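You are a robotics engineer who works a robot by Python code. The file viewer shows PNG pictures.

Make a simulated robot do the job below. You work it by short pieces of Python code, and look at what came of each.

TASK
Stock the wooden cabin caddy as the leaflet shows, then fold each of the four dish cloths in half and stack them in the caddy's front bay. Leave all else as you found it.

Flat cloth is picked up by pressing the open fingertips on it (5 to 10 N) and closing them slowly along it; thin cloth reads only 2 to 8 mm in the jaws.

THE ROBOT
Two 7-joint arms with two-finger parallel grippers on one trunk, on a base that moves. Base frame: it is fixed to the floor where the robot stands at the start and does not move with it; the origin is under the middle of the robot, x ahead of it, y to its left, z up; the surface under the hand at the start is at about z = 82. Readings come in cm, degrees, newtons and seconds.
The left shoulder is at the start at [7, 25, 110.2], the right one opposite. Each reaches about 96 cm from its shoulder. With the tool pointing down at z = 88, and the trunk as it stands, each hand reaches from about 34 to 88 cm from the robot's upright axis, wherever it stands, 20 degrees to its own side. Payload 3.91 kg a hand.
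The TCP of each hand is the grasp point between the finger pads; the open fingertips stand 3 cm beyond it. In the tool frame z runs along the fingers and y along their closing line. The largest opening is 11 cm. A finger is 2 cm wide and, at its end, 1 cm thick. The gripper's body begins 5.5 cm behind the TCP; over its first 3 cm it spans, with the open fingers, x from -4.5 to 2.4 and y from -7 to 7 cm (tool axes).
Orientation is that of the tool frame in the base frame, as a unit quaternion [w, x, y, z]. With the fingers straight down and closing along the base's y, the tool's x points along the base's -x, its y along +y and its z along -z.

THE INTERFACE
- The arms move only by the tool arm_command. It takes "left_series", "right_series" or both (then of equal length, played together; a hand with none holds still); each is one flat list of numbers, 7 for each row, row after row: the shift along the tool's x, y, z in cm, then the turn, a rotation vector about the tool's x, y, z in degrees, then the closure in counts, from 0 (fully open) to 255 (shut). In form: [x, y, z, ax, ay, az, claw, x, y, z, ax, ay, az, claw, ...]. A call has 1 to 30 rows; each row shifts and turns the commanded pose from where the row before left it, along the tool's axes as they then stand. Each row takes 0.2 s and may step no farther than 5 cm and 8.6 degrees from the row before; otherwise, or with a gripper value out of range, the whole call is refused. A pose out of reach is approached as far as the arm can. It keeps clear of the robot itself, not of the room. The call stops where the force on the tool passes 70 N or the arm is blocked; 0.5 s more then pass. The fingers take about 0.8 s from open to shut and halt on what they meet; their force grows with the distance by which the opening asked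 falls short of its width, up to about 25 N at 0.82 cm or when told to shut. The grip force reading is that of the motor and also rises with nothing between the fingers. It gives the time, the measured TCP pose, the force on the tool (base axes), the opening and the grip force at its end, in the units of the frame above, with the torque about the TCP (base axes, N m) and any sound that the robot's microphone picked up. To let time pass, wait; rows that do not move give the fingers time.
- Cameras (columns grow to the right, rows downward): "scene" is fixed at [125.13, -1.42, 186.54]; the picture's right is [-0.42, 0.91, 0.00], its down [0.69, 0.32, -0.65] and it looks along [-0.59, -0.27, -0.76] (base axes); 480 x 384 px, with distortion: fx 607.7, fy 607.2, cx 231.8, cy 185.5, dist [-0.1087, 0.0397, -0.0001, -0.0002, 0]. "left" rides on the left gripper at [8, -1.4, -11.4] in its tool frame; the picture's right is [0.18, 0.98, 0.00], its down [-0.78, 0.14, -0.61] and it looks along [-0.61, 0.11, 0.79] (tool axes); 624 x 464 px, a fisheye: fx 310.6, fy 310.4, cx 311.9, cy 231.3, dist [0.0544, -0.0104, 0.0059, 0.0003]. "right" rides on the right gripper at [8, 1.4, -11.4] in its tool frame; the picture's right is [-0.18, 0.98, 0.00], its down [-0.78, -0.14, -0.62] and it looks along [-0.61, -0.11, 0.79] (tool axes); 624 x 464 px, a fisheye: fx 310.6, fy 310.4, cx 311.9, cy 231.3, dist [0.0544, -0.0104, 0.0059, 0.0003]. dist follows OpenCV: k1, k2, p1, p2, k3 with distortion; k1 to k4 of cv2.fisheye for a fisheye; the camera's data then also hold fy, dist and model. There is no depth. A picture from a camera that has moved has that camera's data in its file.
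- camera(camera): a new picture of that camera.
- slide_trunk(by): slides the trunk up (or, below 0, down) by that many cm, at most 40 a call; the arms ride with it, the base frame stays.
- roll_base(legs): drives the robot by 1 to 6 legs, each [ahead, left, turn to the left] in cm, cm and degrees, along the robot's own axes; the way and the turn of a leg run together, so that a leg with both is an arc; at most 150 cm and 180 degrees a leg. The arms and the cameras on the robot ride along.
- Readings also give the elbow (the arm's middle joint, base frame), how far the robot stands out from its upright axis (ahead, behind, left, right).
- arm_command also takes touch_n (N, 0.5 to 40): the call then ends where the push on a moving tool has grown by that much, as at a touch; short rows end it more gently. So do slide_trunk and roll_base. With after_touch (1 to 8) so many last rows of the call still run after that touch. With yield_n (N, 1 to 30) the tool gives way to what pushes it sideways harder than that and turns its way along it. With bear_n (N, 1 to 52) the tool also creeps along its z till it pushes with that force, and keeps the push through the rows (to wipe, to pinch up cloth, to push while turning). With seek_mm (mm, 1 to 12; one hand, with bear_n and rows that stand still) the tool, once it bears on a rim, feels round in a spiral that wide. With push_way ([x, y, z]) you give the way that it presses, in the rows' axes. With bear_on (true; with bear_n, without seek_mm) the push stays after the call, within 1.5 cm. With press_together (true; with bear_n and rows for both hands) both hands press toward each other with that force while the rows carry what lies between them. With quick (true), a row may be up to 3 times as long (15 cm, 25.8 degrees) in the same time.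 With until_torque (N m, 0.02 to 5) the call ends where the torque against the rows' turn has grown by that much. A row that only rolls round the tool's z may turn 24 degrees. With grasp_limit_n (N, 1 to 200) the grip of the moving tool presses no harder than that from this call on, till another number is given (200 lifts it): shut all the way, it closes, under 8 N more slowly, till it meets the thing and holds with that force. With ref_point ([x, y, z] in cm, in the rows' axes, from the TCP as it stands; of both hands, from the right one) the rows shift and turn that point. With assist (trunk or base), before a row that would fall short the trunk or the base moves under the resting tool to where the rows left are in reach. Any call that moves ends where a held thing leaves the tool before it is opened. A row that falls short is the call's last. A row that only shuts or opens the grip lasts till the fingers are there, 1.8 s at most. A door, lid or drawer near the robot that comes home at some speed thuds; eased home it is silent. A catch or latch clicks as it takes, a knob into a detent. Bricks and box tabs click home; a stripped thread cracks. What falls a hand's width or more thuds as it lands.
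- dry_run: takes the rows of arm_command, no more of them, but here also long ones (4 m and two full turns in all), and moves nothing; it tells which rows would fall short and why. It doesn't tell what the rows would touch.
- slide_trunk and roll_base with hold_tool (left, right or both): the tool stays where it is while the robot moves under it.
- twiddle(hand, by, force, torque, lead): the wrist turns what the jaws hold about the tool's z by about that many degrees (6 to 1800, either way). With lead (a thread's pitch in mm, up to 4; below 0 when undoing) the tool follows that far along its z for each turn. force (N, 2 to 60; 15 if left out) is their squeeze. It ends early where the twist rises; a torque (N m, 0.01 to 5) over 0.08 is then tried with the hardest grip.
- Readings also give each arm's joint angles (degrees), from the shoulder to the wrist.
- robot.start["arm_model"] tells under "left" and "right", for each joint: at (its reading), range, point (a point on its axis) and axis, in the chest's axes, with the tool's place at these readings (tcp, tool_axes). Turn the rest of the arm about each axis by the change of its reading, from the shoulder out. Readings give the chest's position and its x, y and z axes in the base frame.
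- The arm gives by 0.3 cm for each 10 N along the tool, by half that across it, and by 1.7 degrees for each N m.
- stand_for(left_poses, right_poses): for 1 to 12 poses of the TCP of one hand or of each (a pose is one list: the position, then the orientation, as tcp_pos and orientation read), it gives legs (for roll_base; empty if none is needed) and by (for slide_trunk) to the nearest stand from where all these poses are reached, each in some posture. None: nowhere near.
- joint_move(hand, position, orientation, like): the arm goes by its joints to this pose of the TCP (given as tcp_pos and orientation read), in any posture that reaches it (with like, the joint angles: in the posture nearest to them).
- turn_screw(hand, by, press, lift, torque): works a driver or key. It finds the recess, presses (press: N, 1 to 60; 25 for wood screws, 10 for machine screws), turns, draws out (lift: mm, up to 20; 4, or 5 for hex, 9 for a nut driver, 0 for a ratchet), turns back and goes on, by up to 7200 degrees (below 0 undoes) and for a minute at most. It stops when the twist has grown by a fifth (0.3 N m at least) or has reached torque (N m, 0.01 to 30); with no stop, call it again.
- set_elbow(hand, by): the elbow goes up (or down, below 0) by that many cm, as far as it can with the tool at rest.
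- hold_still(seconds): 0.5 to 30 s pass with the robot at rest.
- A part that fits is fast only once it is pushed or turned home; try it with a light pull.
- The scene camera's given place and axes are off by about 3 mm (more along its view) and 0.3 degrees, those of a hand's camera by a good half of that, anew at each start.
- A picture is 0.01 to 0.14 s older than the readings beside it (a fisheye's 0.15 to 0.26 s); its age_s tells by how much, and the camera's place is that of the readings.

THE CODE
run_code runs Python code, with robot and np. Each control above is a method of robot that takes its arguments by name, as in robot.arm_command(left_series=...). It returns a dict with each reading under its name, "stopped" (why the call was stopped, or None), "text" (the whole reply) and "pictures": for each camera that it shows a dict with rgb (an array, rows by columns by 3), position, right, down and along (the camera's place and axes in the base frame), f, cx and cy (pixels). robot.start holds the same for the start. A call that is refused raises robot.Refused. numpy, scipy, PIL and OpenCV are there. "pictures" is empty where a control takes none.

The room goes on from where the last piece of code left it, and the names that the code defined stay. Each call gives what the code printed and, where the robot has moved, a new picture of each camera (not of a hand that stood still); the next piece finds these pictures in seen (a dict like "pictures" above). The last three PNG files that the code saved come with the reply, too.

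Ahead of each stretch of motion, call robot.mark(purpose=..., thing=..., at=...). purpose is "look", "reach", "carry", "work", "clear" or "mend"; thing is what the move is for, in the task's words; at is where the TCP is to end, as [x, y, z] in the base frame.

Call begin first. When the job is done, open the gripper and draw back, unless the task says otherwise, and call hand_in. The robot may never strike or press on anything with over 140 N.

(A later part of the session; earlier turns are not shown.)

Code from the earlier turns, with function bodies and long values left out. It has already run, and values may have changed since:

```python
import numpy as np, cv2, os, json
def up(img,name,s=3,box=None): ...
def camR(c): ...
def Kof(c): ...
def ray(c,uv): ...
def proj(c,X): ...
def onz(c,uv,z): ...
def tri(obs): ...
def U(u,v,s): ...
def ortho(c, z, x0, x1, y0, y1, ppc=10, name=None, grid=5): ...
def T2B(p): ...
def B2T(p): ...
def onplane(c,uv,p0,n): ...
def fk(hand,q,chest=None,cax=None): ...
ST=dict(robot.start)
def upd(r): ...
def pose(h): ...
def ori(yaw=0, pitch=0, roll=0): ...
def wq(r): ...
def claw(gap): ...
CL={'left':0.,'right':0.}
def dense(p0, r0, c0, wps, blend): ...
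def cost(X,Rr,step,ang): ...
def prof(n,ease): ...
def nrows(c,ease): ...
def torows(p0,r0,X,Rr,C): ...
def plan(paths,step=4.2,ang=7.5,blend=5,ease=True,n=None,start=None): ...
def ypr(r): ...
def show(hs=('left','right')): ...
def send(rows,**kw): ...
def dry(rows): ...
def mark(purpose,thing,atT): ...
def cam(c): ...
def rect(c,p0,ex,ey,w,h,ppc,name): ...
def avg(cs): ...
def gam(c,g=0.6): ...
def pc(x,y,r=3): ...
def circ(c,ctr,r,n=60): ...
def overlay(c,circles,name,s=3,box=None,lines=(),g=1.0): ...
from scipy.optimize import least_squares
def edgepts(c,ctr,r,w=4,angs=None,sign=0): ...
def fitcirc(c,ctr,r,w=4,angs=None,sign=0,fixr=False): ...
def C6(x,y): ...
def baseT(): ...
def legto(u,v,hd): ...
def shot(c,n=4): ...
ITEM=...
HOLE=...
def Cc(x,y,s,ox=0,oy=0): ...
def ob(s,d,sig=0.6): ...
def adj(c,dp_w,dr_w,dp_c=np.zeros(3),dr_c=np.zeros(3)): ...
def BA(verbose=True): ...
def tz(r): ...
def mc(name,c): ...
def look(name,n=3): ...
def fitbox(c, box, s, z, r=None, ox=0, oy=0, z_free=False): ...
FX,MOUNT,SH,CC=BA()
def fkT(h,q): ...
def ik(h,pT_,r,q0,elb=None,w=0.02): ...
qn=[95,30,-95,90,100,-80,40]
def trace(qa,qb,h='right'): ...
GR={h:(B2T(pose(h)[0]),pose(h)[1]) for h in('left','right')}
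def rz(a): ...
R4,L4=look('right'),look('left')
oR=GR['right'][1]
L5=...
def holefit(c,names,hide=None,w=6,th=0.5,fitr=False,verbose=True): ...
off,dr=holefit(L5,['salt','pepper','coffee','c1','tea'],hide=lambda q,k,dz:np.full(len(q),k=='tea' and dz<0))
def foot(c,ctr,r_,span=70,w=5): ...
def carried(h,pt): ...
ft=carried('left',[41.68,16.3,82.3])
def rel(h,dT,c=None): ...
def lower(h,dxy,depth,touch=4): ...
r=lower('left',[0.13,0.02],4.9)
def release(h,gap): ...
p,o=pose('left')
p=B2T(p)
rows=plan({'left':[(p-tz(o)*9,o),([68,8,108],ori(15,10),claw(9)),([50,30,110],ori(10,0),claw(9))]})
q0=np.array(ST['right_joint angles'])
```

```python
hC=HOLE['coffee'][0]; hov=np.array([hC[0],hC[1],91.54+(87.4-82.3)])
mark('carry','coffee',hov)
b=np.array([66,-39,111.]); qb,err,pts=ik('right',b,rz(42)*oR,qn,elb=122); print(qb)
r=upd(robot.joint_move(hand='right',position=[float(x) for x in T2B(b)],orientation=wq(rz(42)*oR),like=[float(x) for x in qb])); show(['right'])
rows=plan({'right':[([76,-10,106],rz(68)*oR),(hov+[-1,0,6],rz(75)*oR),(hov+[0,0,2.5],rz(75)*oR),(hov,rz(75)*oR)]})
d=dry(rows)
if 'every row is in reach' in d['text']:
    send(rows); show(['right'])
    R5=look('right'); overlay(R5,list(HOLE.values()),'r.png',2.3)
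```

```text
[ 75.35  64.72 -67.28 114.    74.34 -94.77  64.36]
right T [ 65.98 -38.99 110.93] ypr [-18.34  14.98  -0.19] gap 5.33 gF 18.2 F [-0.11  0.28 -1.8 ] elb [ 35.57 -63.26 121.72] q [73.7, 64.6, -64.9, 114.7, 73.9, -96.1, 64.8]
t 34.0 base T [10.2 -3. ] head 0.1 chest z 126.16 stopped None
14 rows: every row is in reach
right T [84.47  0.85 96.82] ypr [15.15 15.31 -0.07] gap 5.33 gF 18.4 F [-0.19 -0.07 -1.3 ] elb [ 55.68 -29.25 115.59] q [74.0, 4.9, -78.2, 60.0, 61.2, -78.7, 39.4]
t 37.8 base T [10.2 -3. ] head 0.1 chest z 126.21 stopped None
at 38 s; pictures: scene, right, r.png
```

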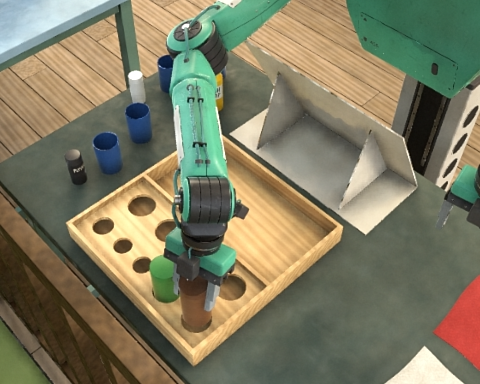

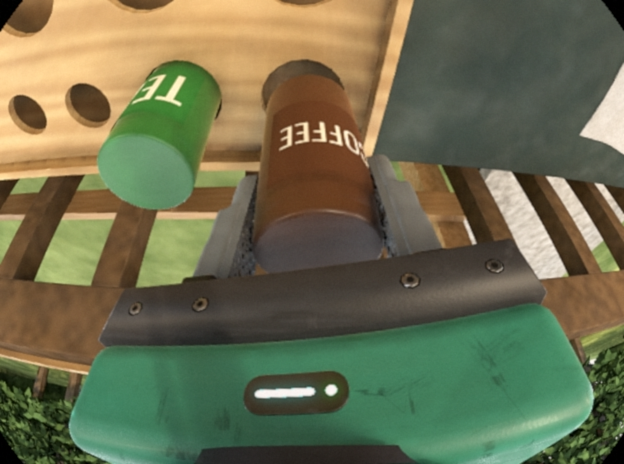

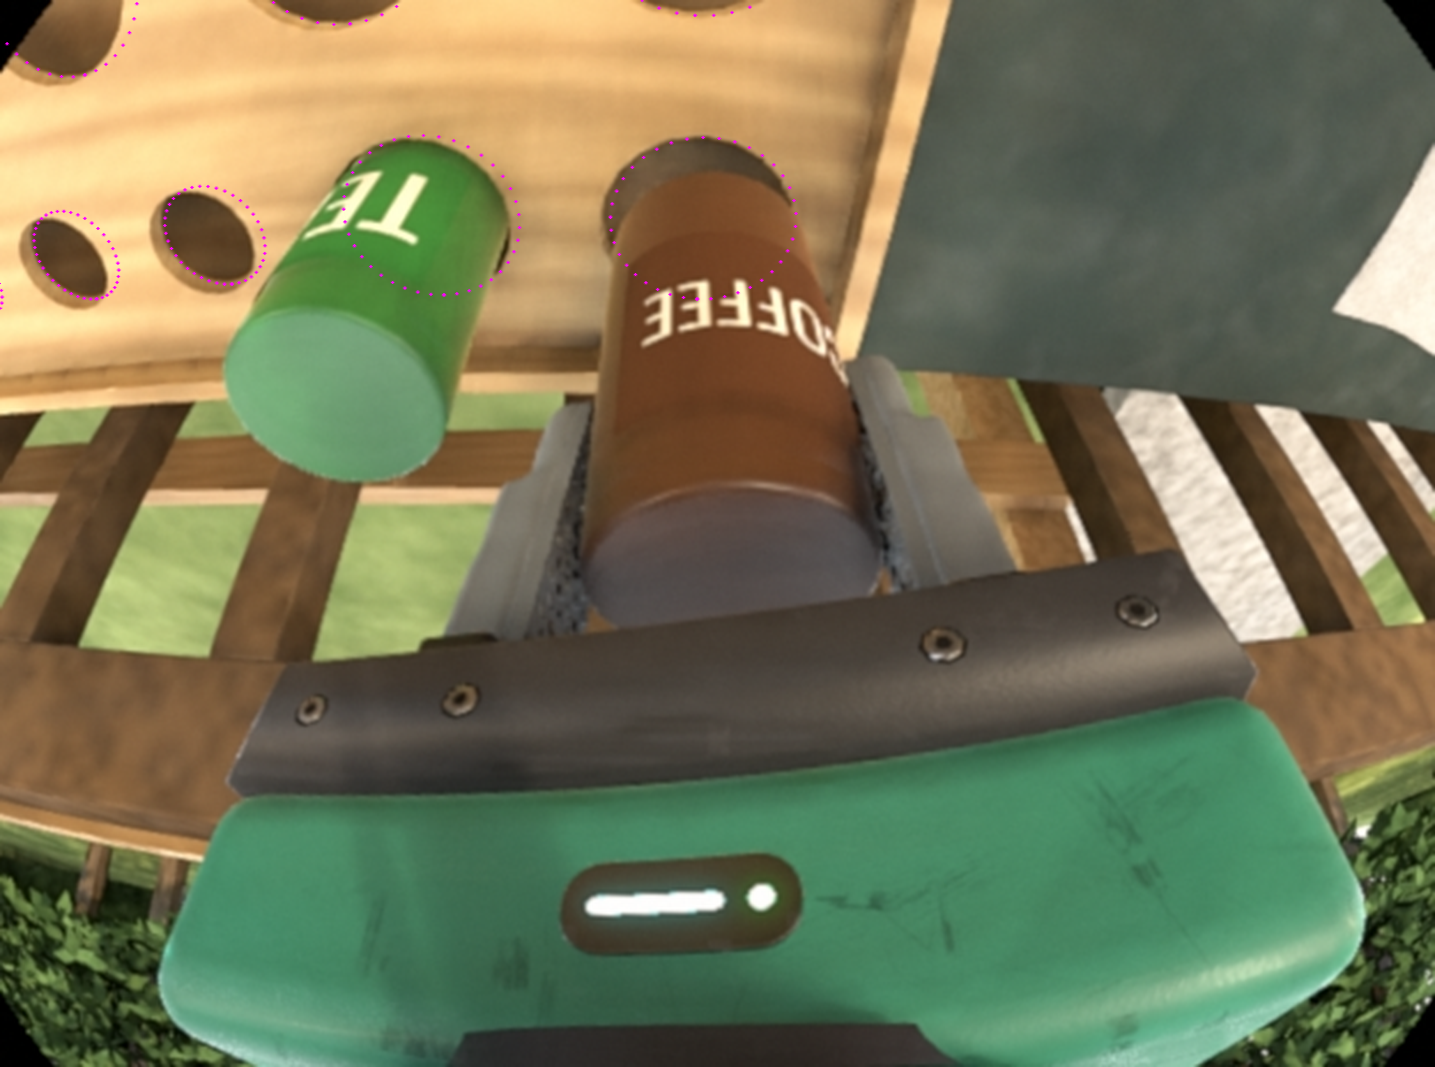

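```python
for k in HOLE: HOLE[k]=(HOLE[k][0],HOLE[k][1]+0.03)
off,dr=holefit(R5,['salt','pepper','coffee','c3','c2','tea'],hide=lambda q,k,dz:np.full(len(q),(k=='coffee' and dz<0) or k=='tea'),th=0.6)
f0=foot(R4,[75.9,-54.8,82.3],2.68); ft=carried('right',f0[0]); f1=foot(R5,ft,2.68); print(f0,ft,f1,'hole',HOLE['coffee'][0]+off)
overlay(R5,[(v[0]+off,v[1]+dr) for v in HOLE.values()]+[(f1[0],2.68)],'r.png',3.2,(0,0,430,240))
up(shot('scene')['rgb'],'s.png',8,(120,250,260,370))
def easel_clear(h,q=None):
    pts,_=fkT(h,ST[h+'_joint angles'] if q is None else q)
    A=np.concatenate([np.linspace(pts[i],pts[i+1],15) for i in (1,2,3,4,5,6)])
    s,v=np.meshgrid(np.linspace(0,1,16),np.linspace(-32.7,9.6,43)); Bd=np.c_[25.3+15.3*s.ravel(),v.ravel(),82.5+25.8*s.ravel()]
    return float(np.linalg.norm(A[:,None]-Bd[None],axis=2).min())
print('arm axis to easel',easel_clear('right'))
```

```text
hole offset [-0.08 -0.18  0.51] dr -0.022 n 99 med 0.027
(array([ 76.02, -54.91,  82.3 ]), 2.68, 0.017606254990424564) [84.69  1.03 87.58] (array([84.6 ,  0.96, 87.58]), 2.68, 0.029751132601113728) hole [84.51  0.64 86.09]
arm axis to easel 11.093957818705098
at 38 s; pictures: r.png, s.png
```

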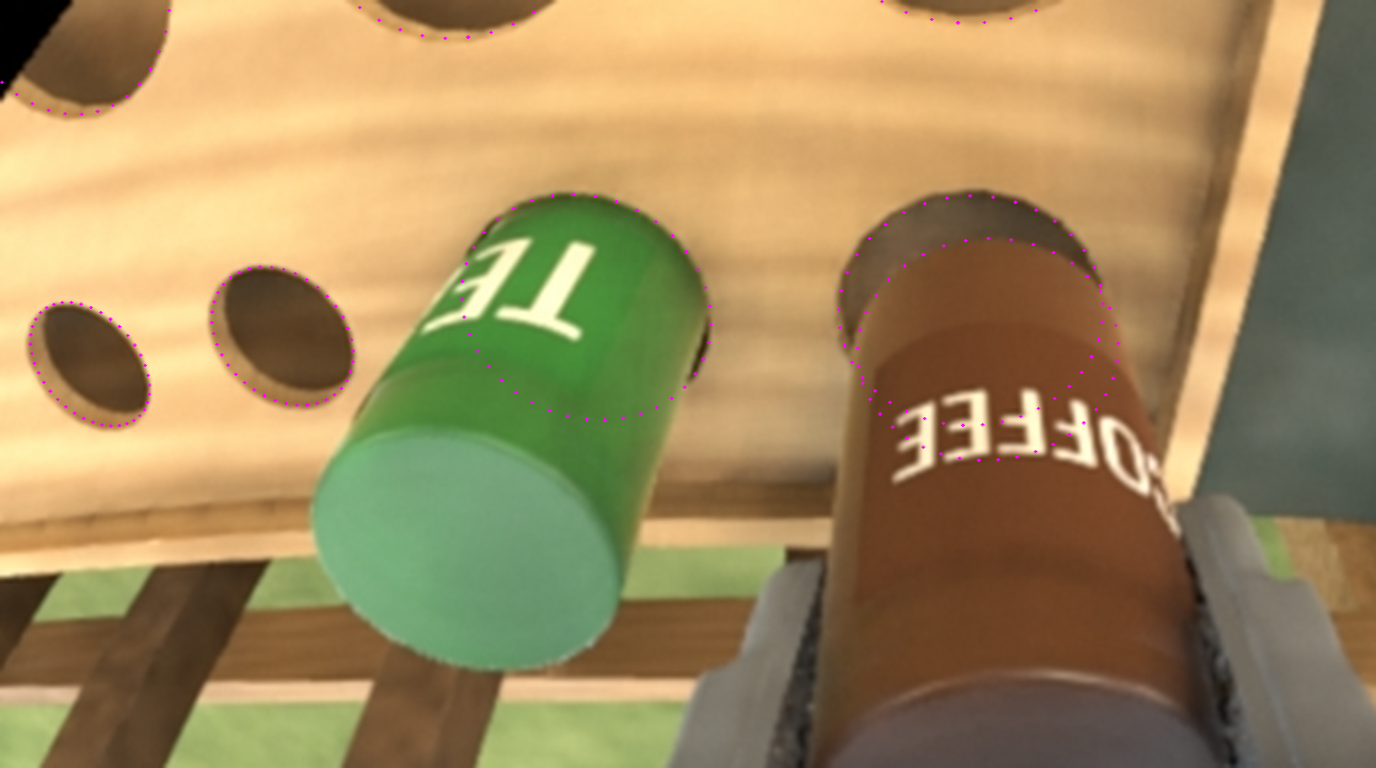

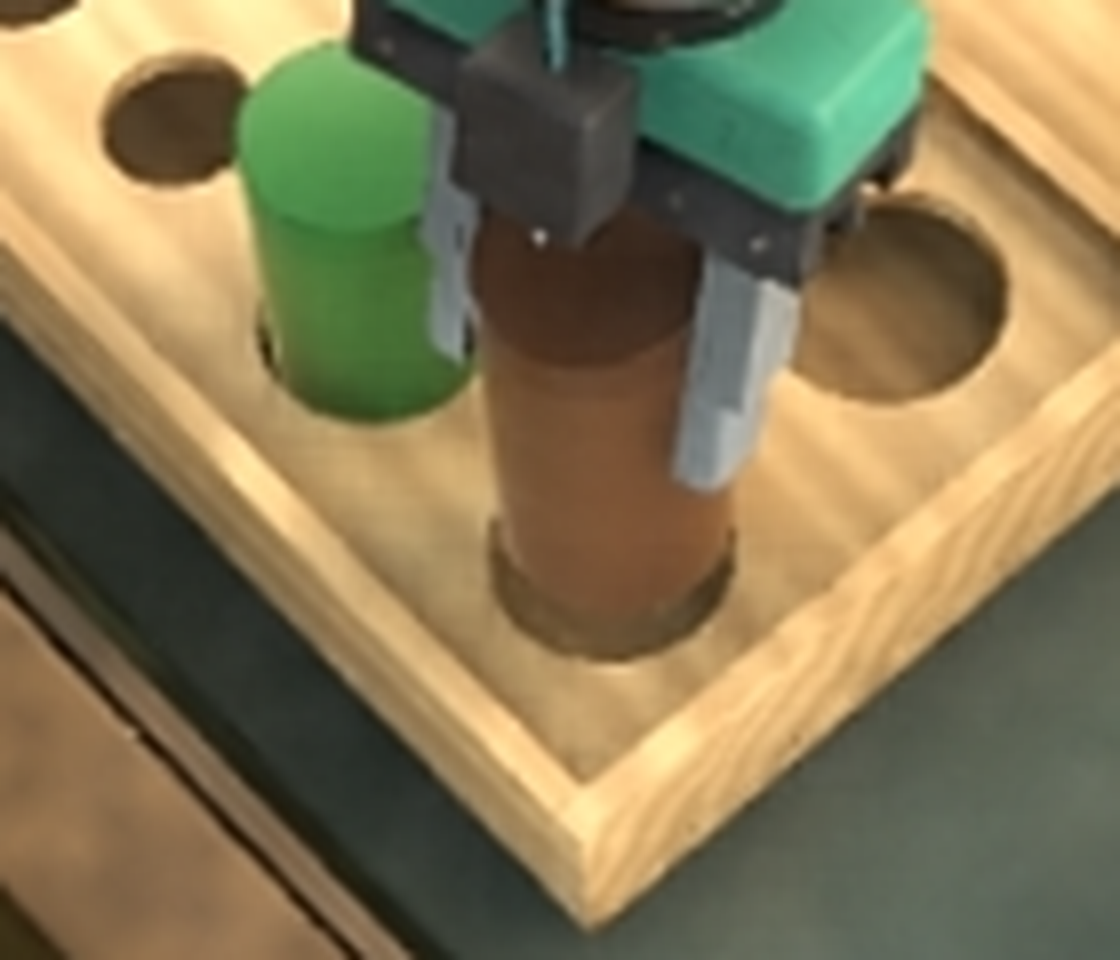

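```python
mark('carry','coffee',[84.45,0.55,92.7])
r=lower('right',[-0.04,-0.30],4.9); show(['right']); print('foot',carried('right',f0[0]),'easel',easel_clear('right'))
```

```text
STOP: stopped in row 12 (right hand): the force on the tool changed by as much as was asked; the commanded pose now lies on the row's line, as far along as the tool got
right T [84.5   0.55 92.19] ypr [15.03 15.19 -0.06] gap 5.33 gF 18.9 F [-0.34 -0.24 -1.4 ] elb [ 54.96 -28.76 113.3 ] q [70.6, 4.2, -78.8, 57.2, 59.0, -75.1, 38.2]
t 40.9 base T [10.2 -3. ] head 0.1 chest z 126.2 stopped stopped in row 12 (right hand): the force on the tool changed by as much as was asked; the commanded pose now lies on the row's line, as far along as the tool got
foot [84.7   0.72 82.95] easel 9.416462534706797
at 41 s; pictures: scene, right
```

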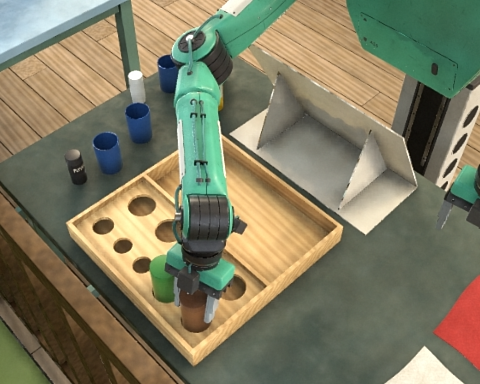

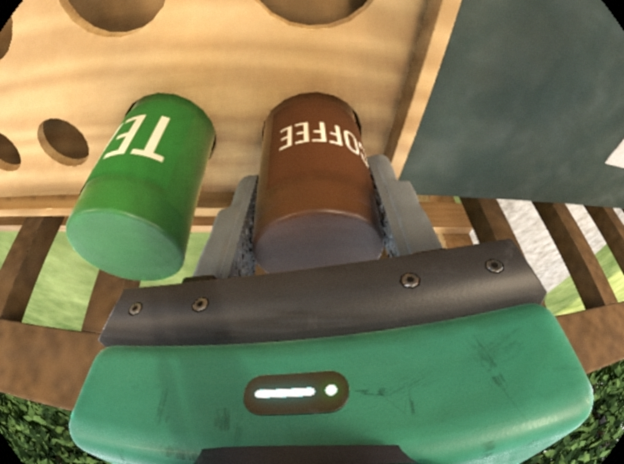

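```python
def goto_next(h,gap,back,wps,thing0,thing1,**kw):
    p,o=pose(h); p=B2T(p); old=CL[h]; CL[h]=claw(gap)
    rows=plan({h:[(p-tz(o)*back,o)]+wps},**kw); CL[h]=old
    rows[h]=[[0,0,0,0,0,0,claw(gap)]]+rows[h]
    d=dry(rows)
    if 'every row is in reach' not in d['text']: return False
    mark('reach',thing1,wps[-1][0]); send(rows); show([h]); print('easel',easel_clear(h)); return True
oS=ori(55,0); gS=np.array([53.0,-57.8,89.6])
if goto_next('right',6.6,10,[([68,-32,105],ori(30,6),claw(6)),(gS+[1,2,12],ori(52,0)),(gS+[0,0,8],oS)],'coffee','salt'):
    R6=look('right'); overlay(R6,[(v[0],v[1]) for k,v in ITEM.items() if k not in('tea','coffee')],'r.png',2.3)
```

```text
21 rows: every row is in reach
right T [ 52.99 -57.74  97.5 ] ypr [55.11  0.18  0.19] gap 6.03 gF 0.0 F [-0.32 -0.02  0.1 ] elb [ 18.41 -68.01 126.2 ] q [56.3, 91.3, -71.7, 110.1, 85.5, -75.2, -35.3]
t 46.4 base T [10.19 -3.  ] head 0.1 chest z 126.19 stopped None
easel 27.711004516180473
at 46 s; pictures: scene, right, r.png
```

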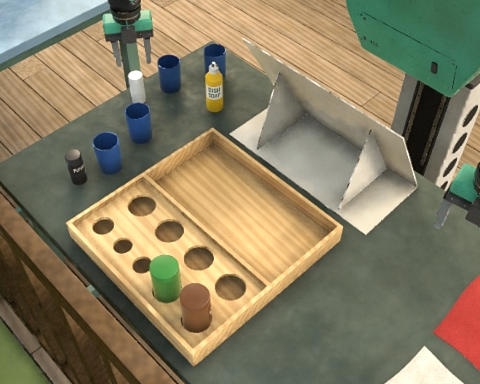

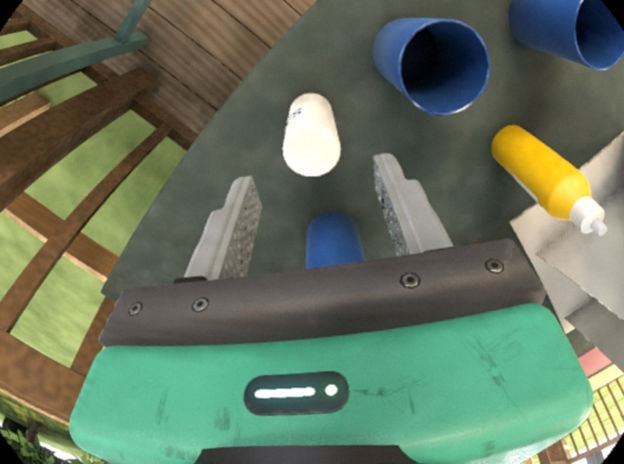

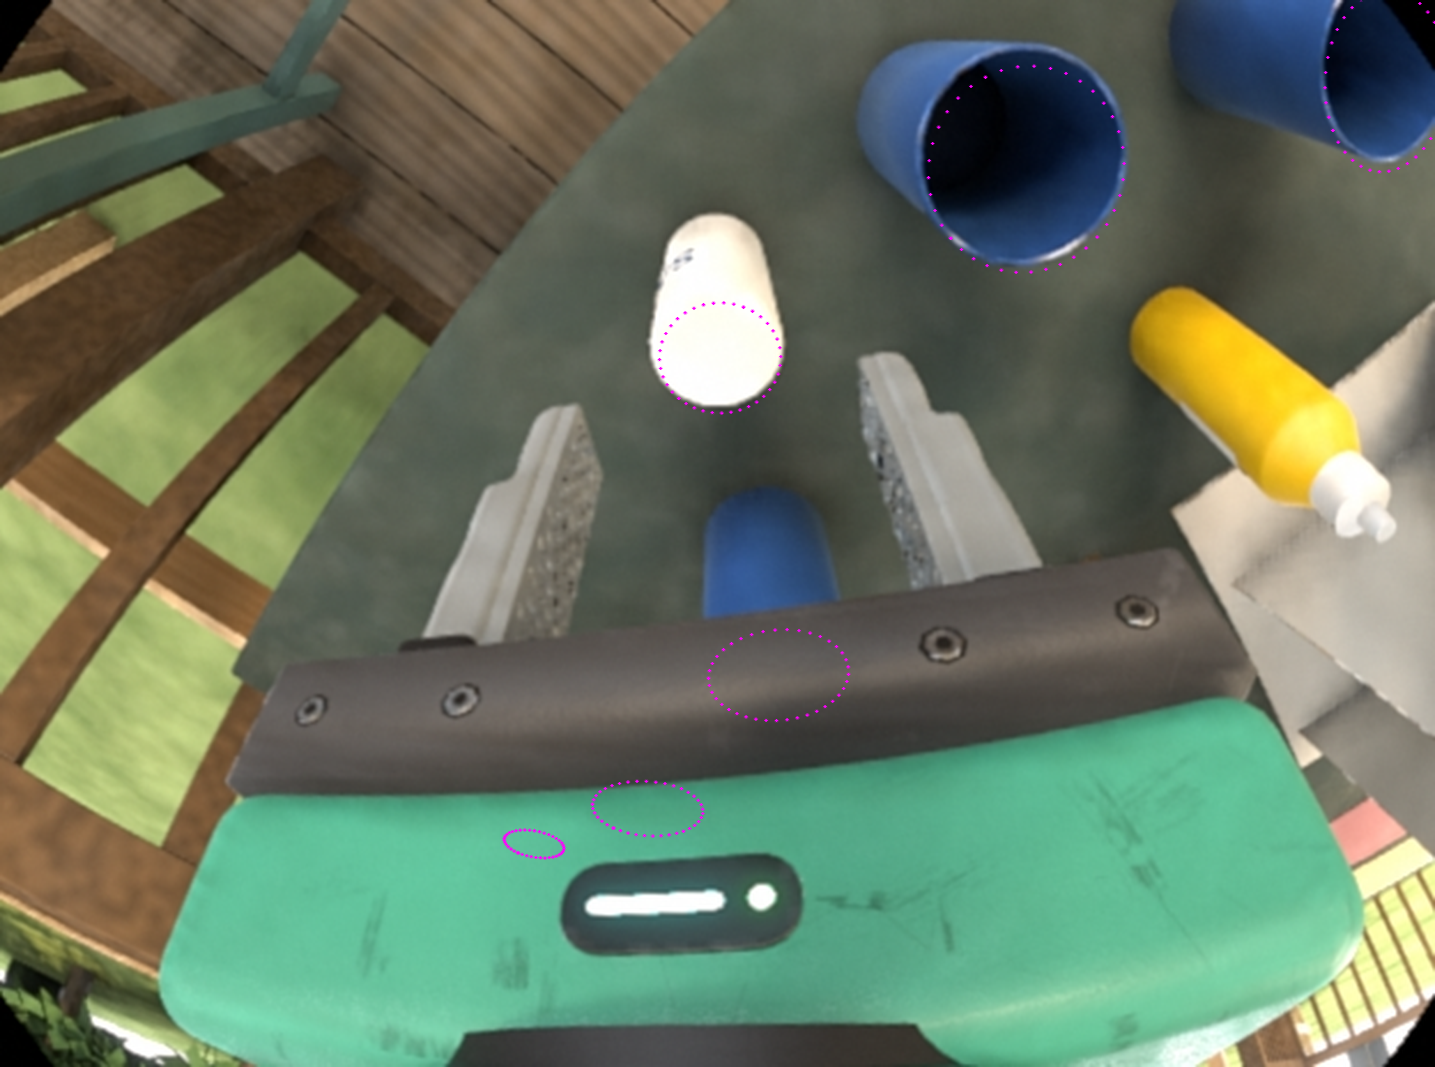

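```python
def top(c,ctr,r_,far=False,w=6,fixr=False):
    cp=B2T(c['position']); a0=np.arctan2(cp[1]-ctr[1],cp[0]-ctr[0])+np.pi
    return fitcirc(c,ctr,r_,w=w,angs=a0+np.radians(np.arange(-95,96,6)) if far else None,fixr=fixr)
t=top(R6,[52.9,-57.9,90.87],1.8,far=True); f=foot(R6,[52.9,-57.9,82.3],1.8); print(t,f)
print('cupA',fitbox(R6,(917,1127,42,265),2.3,90.92))
oS=ori(70,0); gS=np.r_[(t[0][:2]+f[0][:2])/2,89.6]; print(gS)
assert np.linalg.norm(gS[:2]-[52.9,-57.9])<0.6 and np.linalg.norm(t[0][:2]-f[0][:2])<0.4
def grasp(h,g,o,gap,thing,lim=15,back=4.5):
    mark('reach',thing,g)
    rows=plan({h:[(g-tz(o)*back,o,claw(gap)),(g,o,claw(gap))]},step=2.4)
    rows[h]+=[[0,0,0,0,0,0,255.]]
    send(rows,grasp_limit_n=lim); show([h]); GR[h]=(B2T(pose(h)[0]),pose(h)[1])
    return look(h)
Rg=grasp('right',gS,oS,5.5,'salt')
fg=foot(Rg,np.r_[gS[:2],82.3],1.8); print(fg)
overlay(Rg,[(fg[0],1.8),(np.r_[fg[0][:2],90.87],1.8)],'r.png',3.2,(170,30,470,300))
```

```text
(array([ 52.74, -58.1 ,  90.87]), np.float64(1.7958736638579578), 0.001961166868308606) (array([ 52.82, -58.09,  82.3 ]), 1.8, 0.0005891545464862258)
cupA (array([ 43.35, -56.5 ,   2.88]), array([-0.2,  0.2,  0.2, -0.2]))
[ 52.78 -58.09  89.6 ]
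right T [ 52.8  -58.05  89.55] ypr [69.91 -0.16  0.2 ] gap 3.56 gF 14.4 F [-0.15 -0.17 -0.4 ] elb [ 20.39 -67.85 124.22] q [50.0, 87.4, -75.7, 105.8, 80.7, -66.0, -49.5]
t 49.1 base T [10.2 -3. ] head 0.1 chest z 126.18 stopped None
(array([ 52.56, -58.1 ,  82.3 ]), 1.8, 0.015829968602693034)
at 49 s; pictures: scene, right, r.png
```

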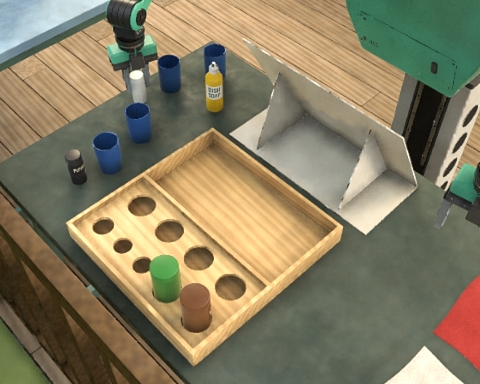

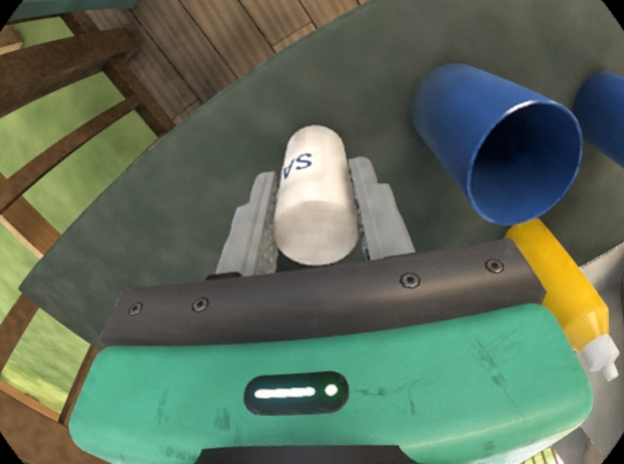

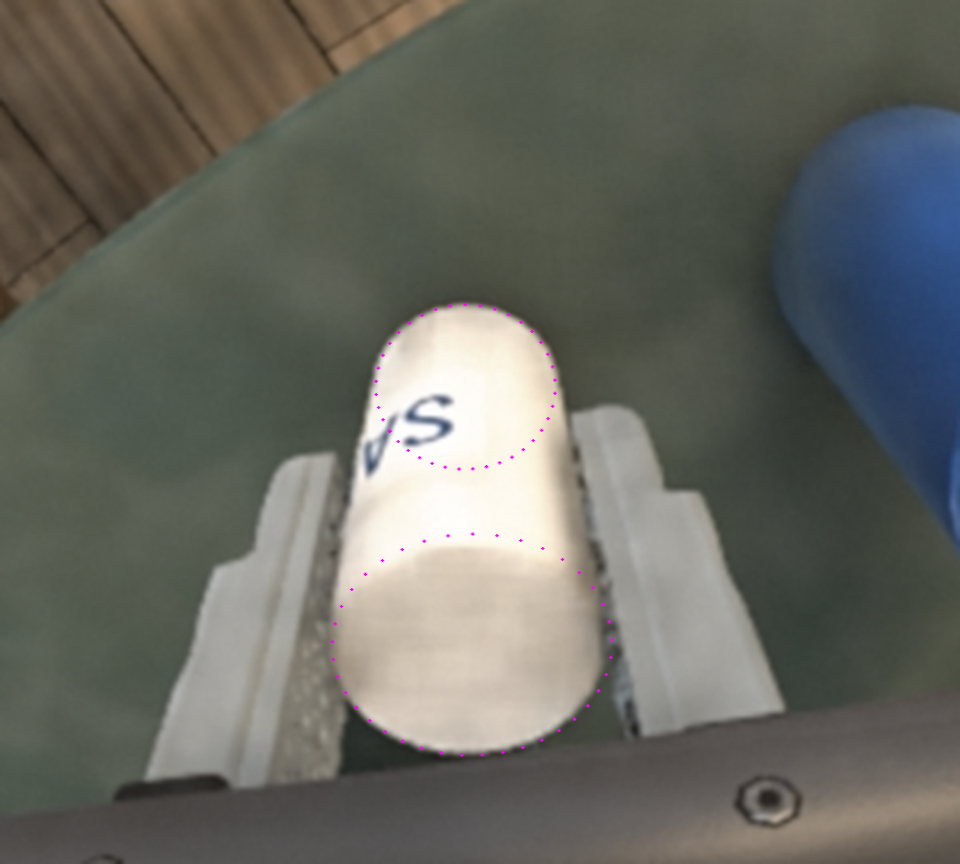

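```python
def carry(h,key,f0,wps,rot,offs=(0,0),thing=None,ang=8.0):
    p0,o=GR[h]; hc=HOLE[key][0]; o2=rz(rot)*o
    d=B2T(rz(rot).apply(T2B(p0-f0)))
    hov=np.array([hc[0]+offs[0],hc[1]+offs[1],87.3])+d
    rows=plan({h:[(w[0],rz(w[1])*o) for w in wps]+[(hov+[0,0,3],o2),(hov,o2)]},ang=ang)
    r=dry(rows)
    if 'every row is in reach' not in r['text']: return None
    mark('carry',thing or key,hov); send(rows); show([h]); print('easel',easel_clear(h)); return look(h)
def align(h,c,key,f0,r_,names,box=(100,0,530,240)):
    off,dr=holefit(c,names+[key],hide=lambda q,k,dz:np.full(len(q),k==key and dz<0),th=0.6)
    ft=carried(h,f0); f1=foot(c,ft,r_,w=4); hc=HOLE[key][0]+off
    own=foot(c,hc,HOLE[key][1]+dr,span=60,w=3)
    print('foot model',ft,'fit',f1,'hole',hc,'own rim',own,'corr',(hc-f1[0])[:2],(own[0]-f1[0])[:2])
    overlay(c,[(v[0]+off,v[1]+dr) for v in HOLE.values()]+[(f1[0],r_)],'r.png',3.2,box)
    q=proj(CC['S'],T2B(hc))[0].astype(int); up(shot('scene')['rgb'],'s.png',8,(q[0]-60,q[1]-70,q[0]+60,q[1]+40))
    return (hc-f1[0])[:2]
fS=fg[0].copy(); p0=GR['right'][0]
c=carry('right','salt',fS,[(p0+[0.5,0.5,11],0),([70,-36,102],-70),([82,-20,100],-115)],-120,(0,-0.15))
if c: corr=align('right',c,'salt',fS,1.8,['pepper','soap','c3','c4'])
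```

```text
21 rows: every row is in reach
right T [ 84.4  -16.01  94.69] ypr [-49.95   0.33   0.52] gap 3.56 gF 14.9 F [-0.2   0.24 -0.9 ] elb [ 53.96 -38.17 114.5 ] q [71.4, 17.7, -72.9, 59.6, 68.8, -89.6, 89.4]
t 54.3 base T [10.2 -3. ] head 0.1 chest z 126.19 stopped None
easel 10.23899677691314
hole offset [0.12 0.15 0.35] dr -0.003 n 101 med 0.02
foot model [ 84.55 -15.8   87.44] fit (array([ 84.58, -15.91,  87.44]), 1.8, 0.015497867548679434) hole [ 84.63 -15.38  85.94] own rim (array([ 84.61, -15.37,  85.94]), np.float64(1.9567960486200202), 0.0012100200757032553) corr [0.05 0.52] [0.03 0.53]
at 54 s; pictures: scene, right, r.png, s.png
```

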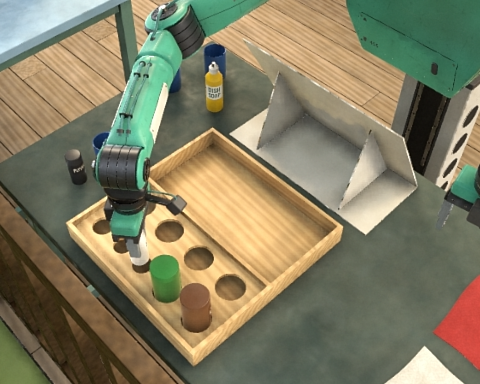

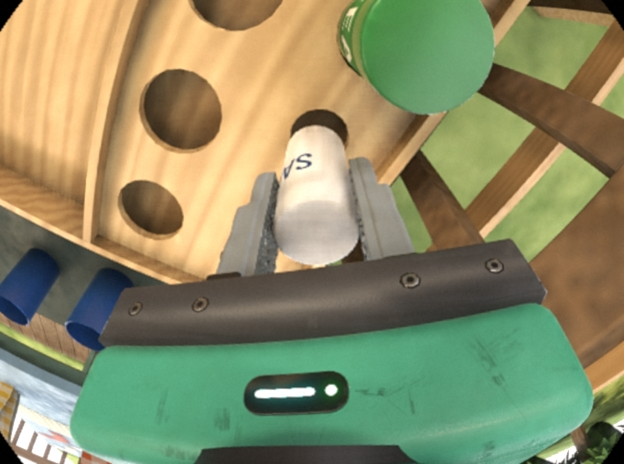

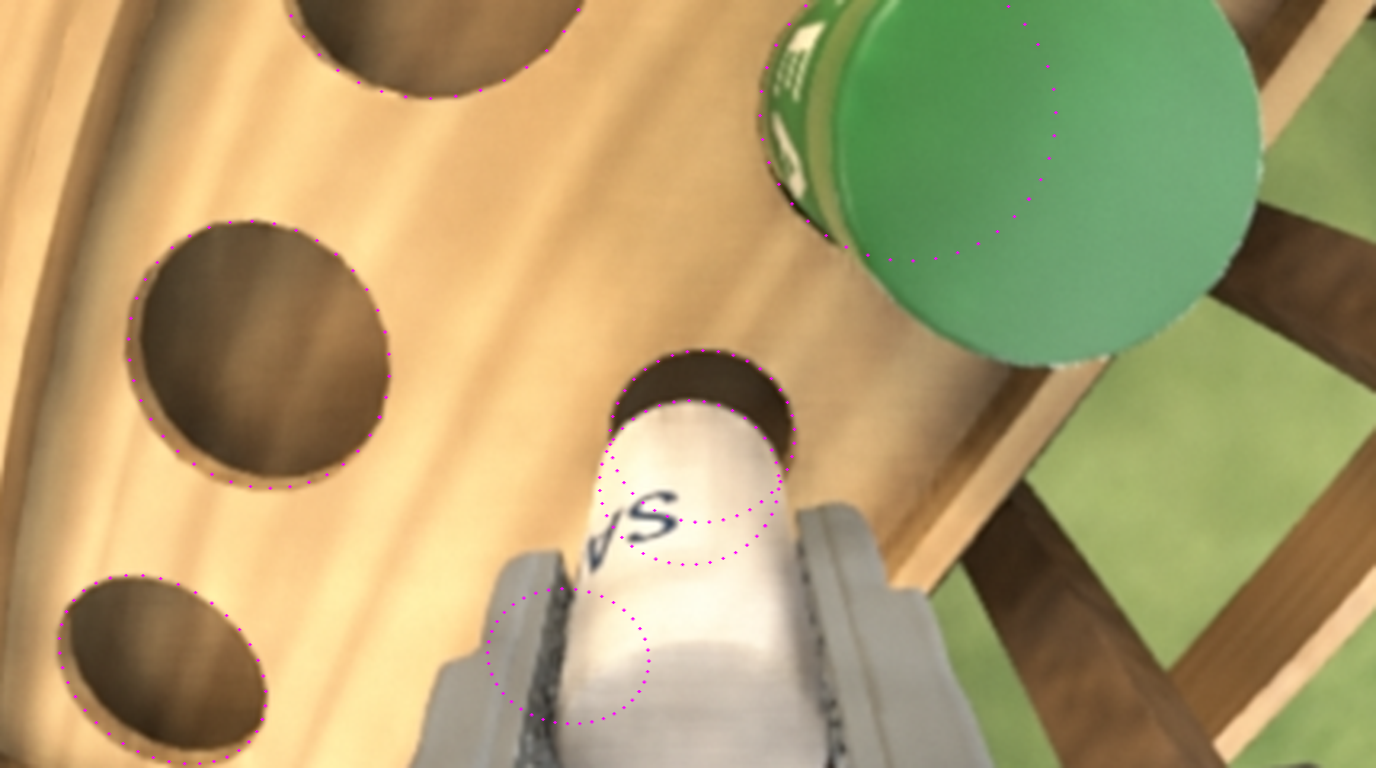

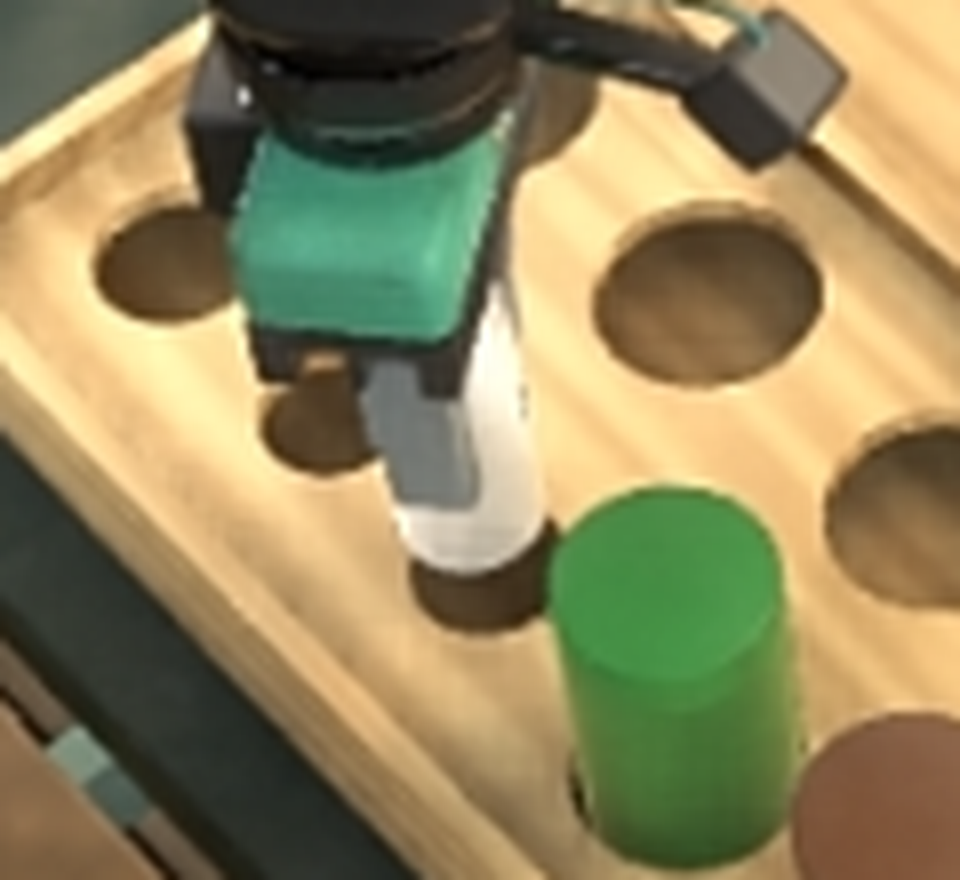

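```python
def lower(h,dxy,depth,touch=4):
    rows=[rel(h,[dxy[0]*0.7,dxy[1]*0.7,-0.2]),rel(h,[dxy[0]*0.3,dxy[1]*0.3,-0.4])]; d=depth-0.6
    while d>1.5: rows.append(rel(h,[0,0,-0.5])); d-=0.5
    while d>0: rows.append(rel(h,[0,0,-0.3])); d-=0.3
    return send({h:rows},touch_n=touch)
mark('carry','salt',[84.45,-15.5,90.3])
r=lower('right',[0.05,0.5],4.9); show(['right']); print('foot',carried('right',fS),'easel',easel_clear('right'))
```

```text
STOP: stopped in row 12 (right hand): the force on the tool changed by as much as was asked; the commanded pose now lies on the row's line, as far along as the tool got
right T [ 84.45 -15.5   90.43] ypr [-49.95   0.31   0.36] gap 3.56 gF 14.4 F [-0.6  -0.67  0.2 ] elb [ 53.62 -36.81 112.49] q [68.6, 15.8, -73.3, 55.9, 66.8, -86.2, 88.0]
t 57.3 base T [10.2 -3. ] head 0.1 chest z 126.19 stopped stopped in row 12 (right hand): the force on the tool changed by as much as was asked; the commanded pose now lies on the row's line, as far along as the tool got
foot [ 84.57 -15.3   83.18] easel 8.734963731784307
at 57 s; pictures: scene, right
```

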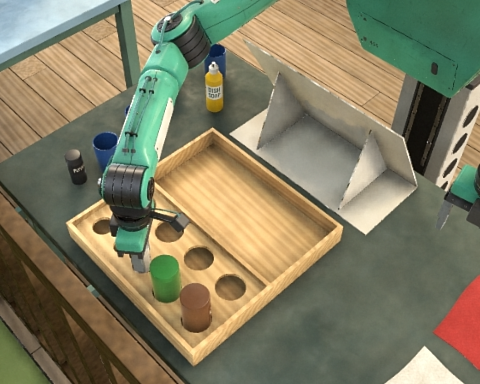

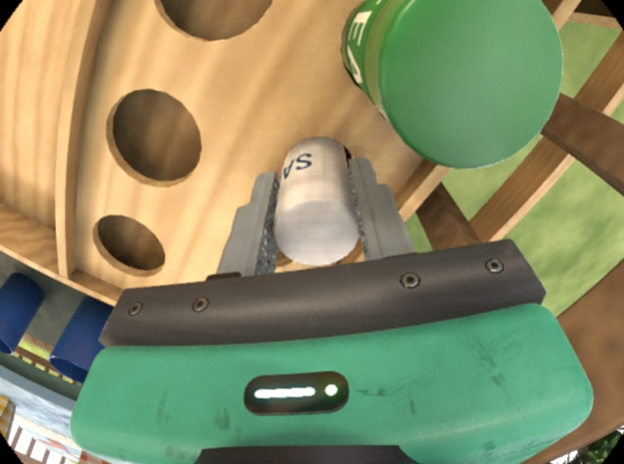

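```python
oP=ori(-20,0); gP=np.array([79.7,-45.6,89.6])
if goto_next('right',5.0,9,[(gP+[1,6,11],ori(-25,0),claw(5.8)),(gP+[0,0,8],oP)],'salt','pepper'):
    R7=look('right')
    t=top(R7,[79.7,-45.6,90.87],1.8); f=foot(R7,np.r_[t[0][:2],82.3],1.8); print(t,f)
    overlay(R7,[(t[0],t[1]),(f[0],1.8),ITEM['cupC']],'r.png',2.3,g=0.7)
```

```text
12 rows: every row is in reach
right T [ 79.64 -45.51  97.54] ypr [-20.23  -0.02   0.36] gap 5.75 gF 0.1 F [-0.15 -0.17  0.  ] elb [ 43.78 -56.26 116.8 ] q [68.8, 47.9, -68.0, 70.3, 74.9, -90.4, 40.0]
t 61.0 base T [10.2 -3. ] head 0.1 chest z 126.27 stopped None
easel 19.02909203208911
(array([ 79.52, -45.53,  90.87]), np.float64(1.783026998130562), 0.02965602164377279) (array([ 79.58, -45.59,  82.3 ]), 1.8, 0.00030625021796271135)
at 61 s; pictures: scene, right, r.png
```

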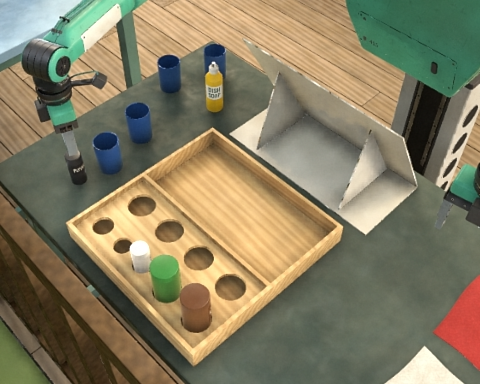

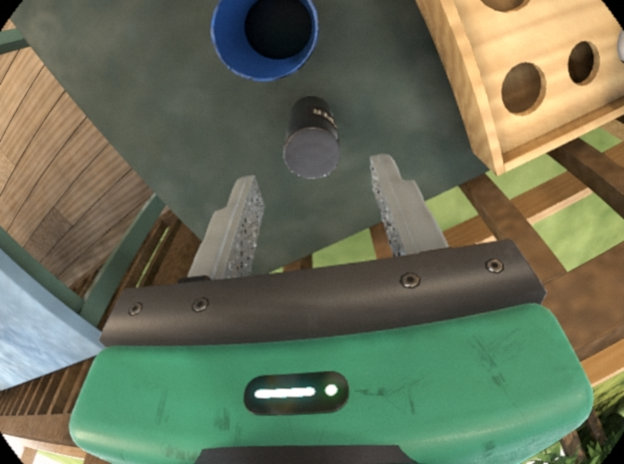

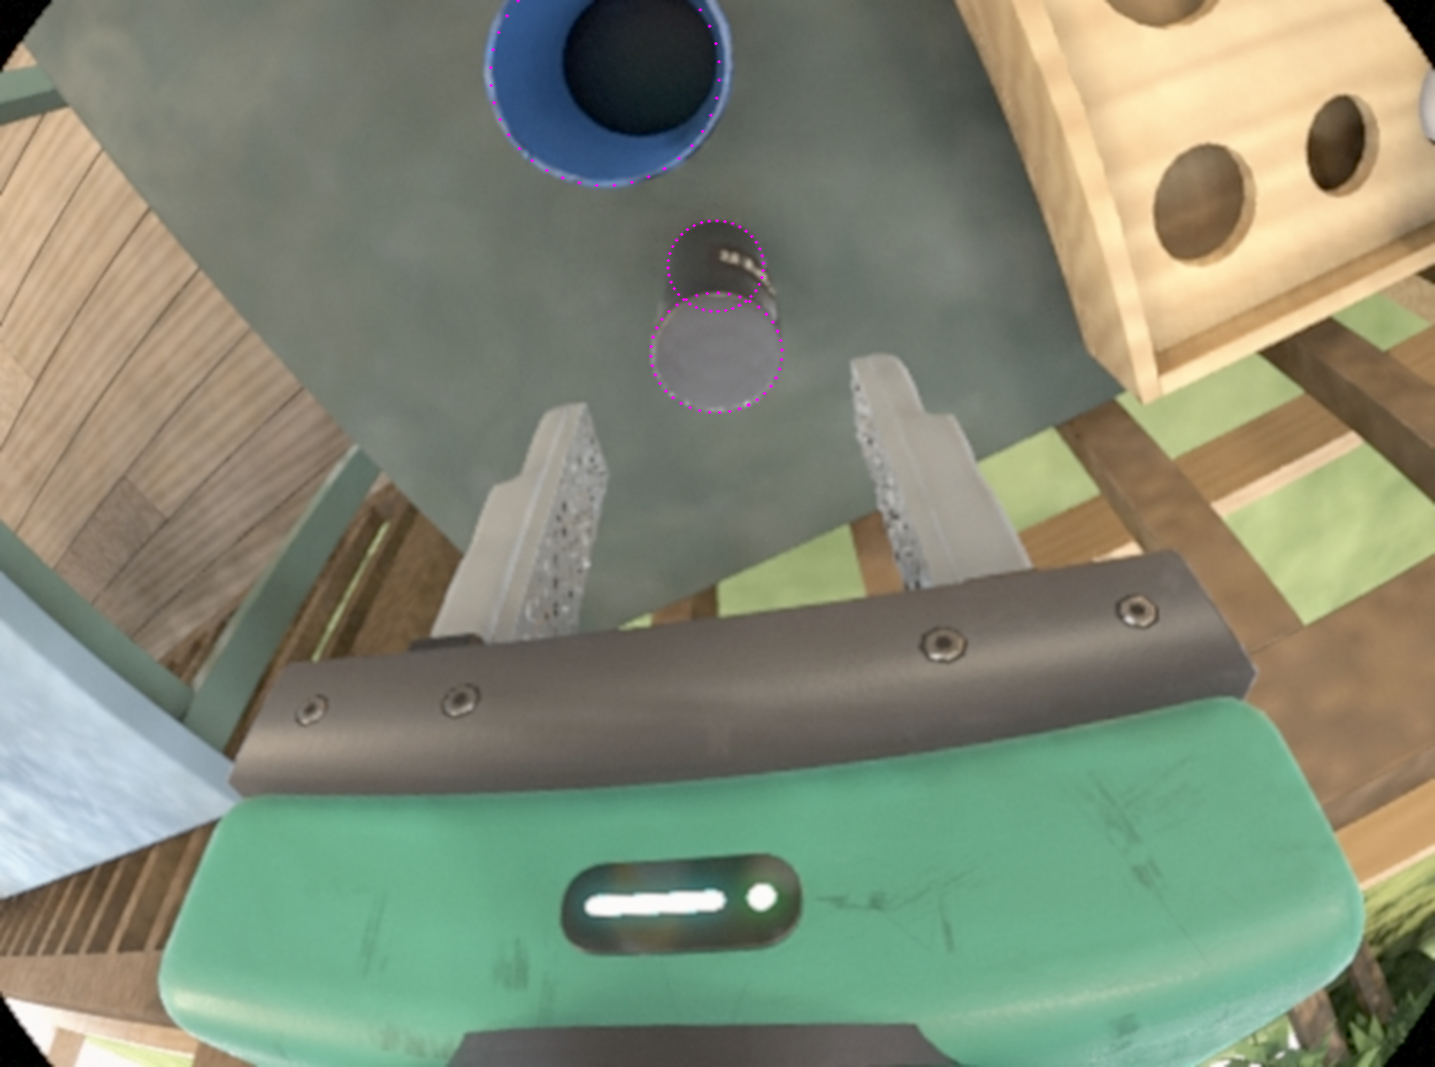

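```python
gP=np.array([79.55,-45.55,89.6])
Rg=grasp('right',gP,oP,5.5,'pepper')
fg=foot(Rg,np.r_[gP[:2],82.3],1.8,w=3); print(fg)
assert 3.3<ST['right_finger_gap']<3.9
fP=fg[0].copy(); p0=GR['right'][0]
c=carry('right','pepper',fP,[(p0+[0.3,0,8.5],8),([83,-30,99],52)],70,(0.05,0.1))
if c: corr=align('right',c,'pepper',fP,1.8,['soap','c3','c2','c1'])
```

```text
right T [ 79.55 -45.64  89.58] ypr [-19.72  -0.07  -0.15] gap 3.51 gF 14.9 F [0.02 0.22 0.5 ] elb [ 43.82 -55.06 113.89] q [63.7, 45.6, -70.1, 65.5, 73.1, -83.0, 37.8]
t 63.9 base T [10.2 -3. ] head 0.1 chest z 126.27 stopped None
(array([ 79.73, -45.64,  82.3 ]), 1.8, 0.014415772273055794)
12 rows: every row is in reach
right T [ 84.53 -22.05  94.62] ypr [49.88 -0.06 -0.22] gap 3.51 gF 14.8 F [-0.19 -0.07 -0.4 ] elb [ 53.05 -42.19 115.89] q [73.3, 23.9, -77.1, 61.0, 73.5, -87.5, -13.9]
t 67.5 base T [10.2 -3. ] head 0.1 chest z 126.21 stopped None
easel 12.076349925244465
hole offset [-0.11 -0.26  0.33] dr -0.015 n 158 med 0.031
foot model [ 84.6  -21.89  87.34] fit (array([ 84.51, -21.89,  87.34]), 1.8, 0.016256687832476135) hole [ 84.38 -22.22  85.92] own rim (array([ 84.39, -22.2 ,  85.92]), np.float64(1.9449689126658354), 0.013361260521095986) corr [-0.13 -0.33] [-0.12 -0.31]
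at 68 s; pictures: scene, right, r.png, s.png
```

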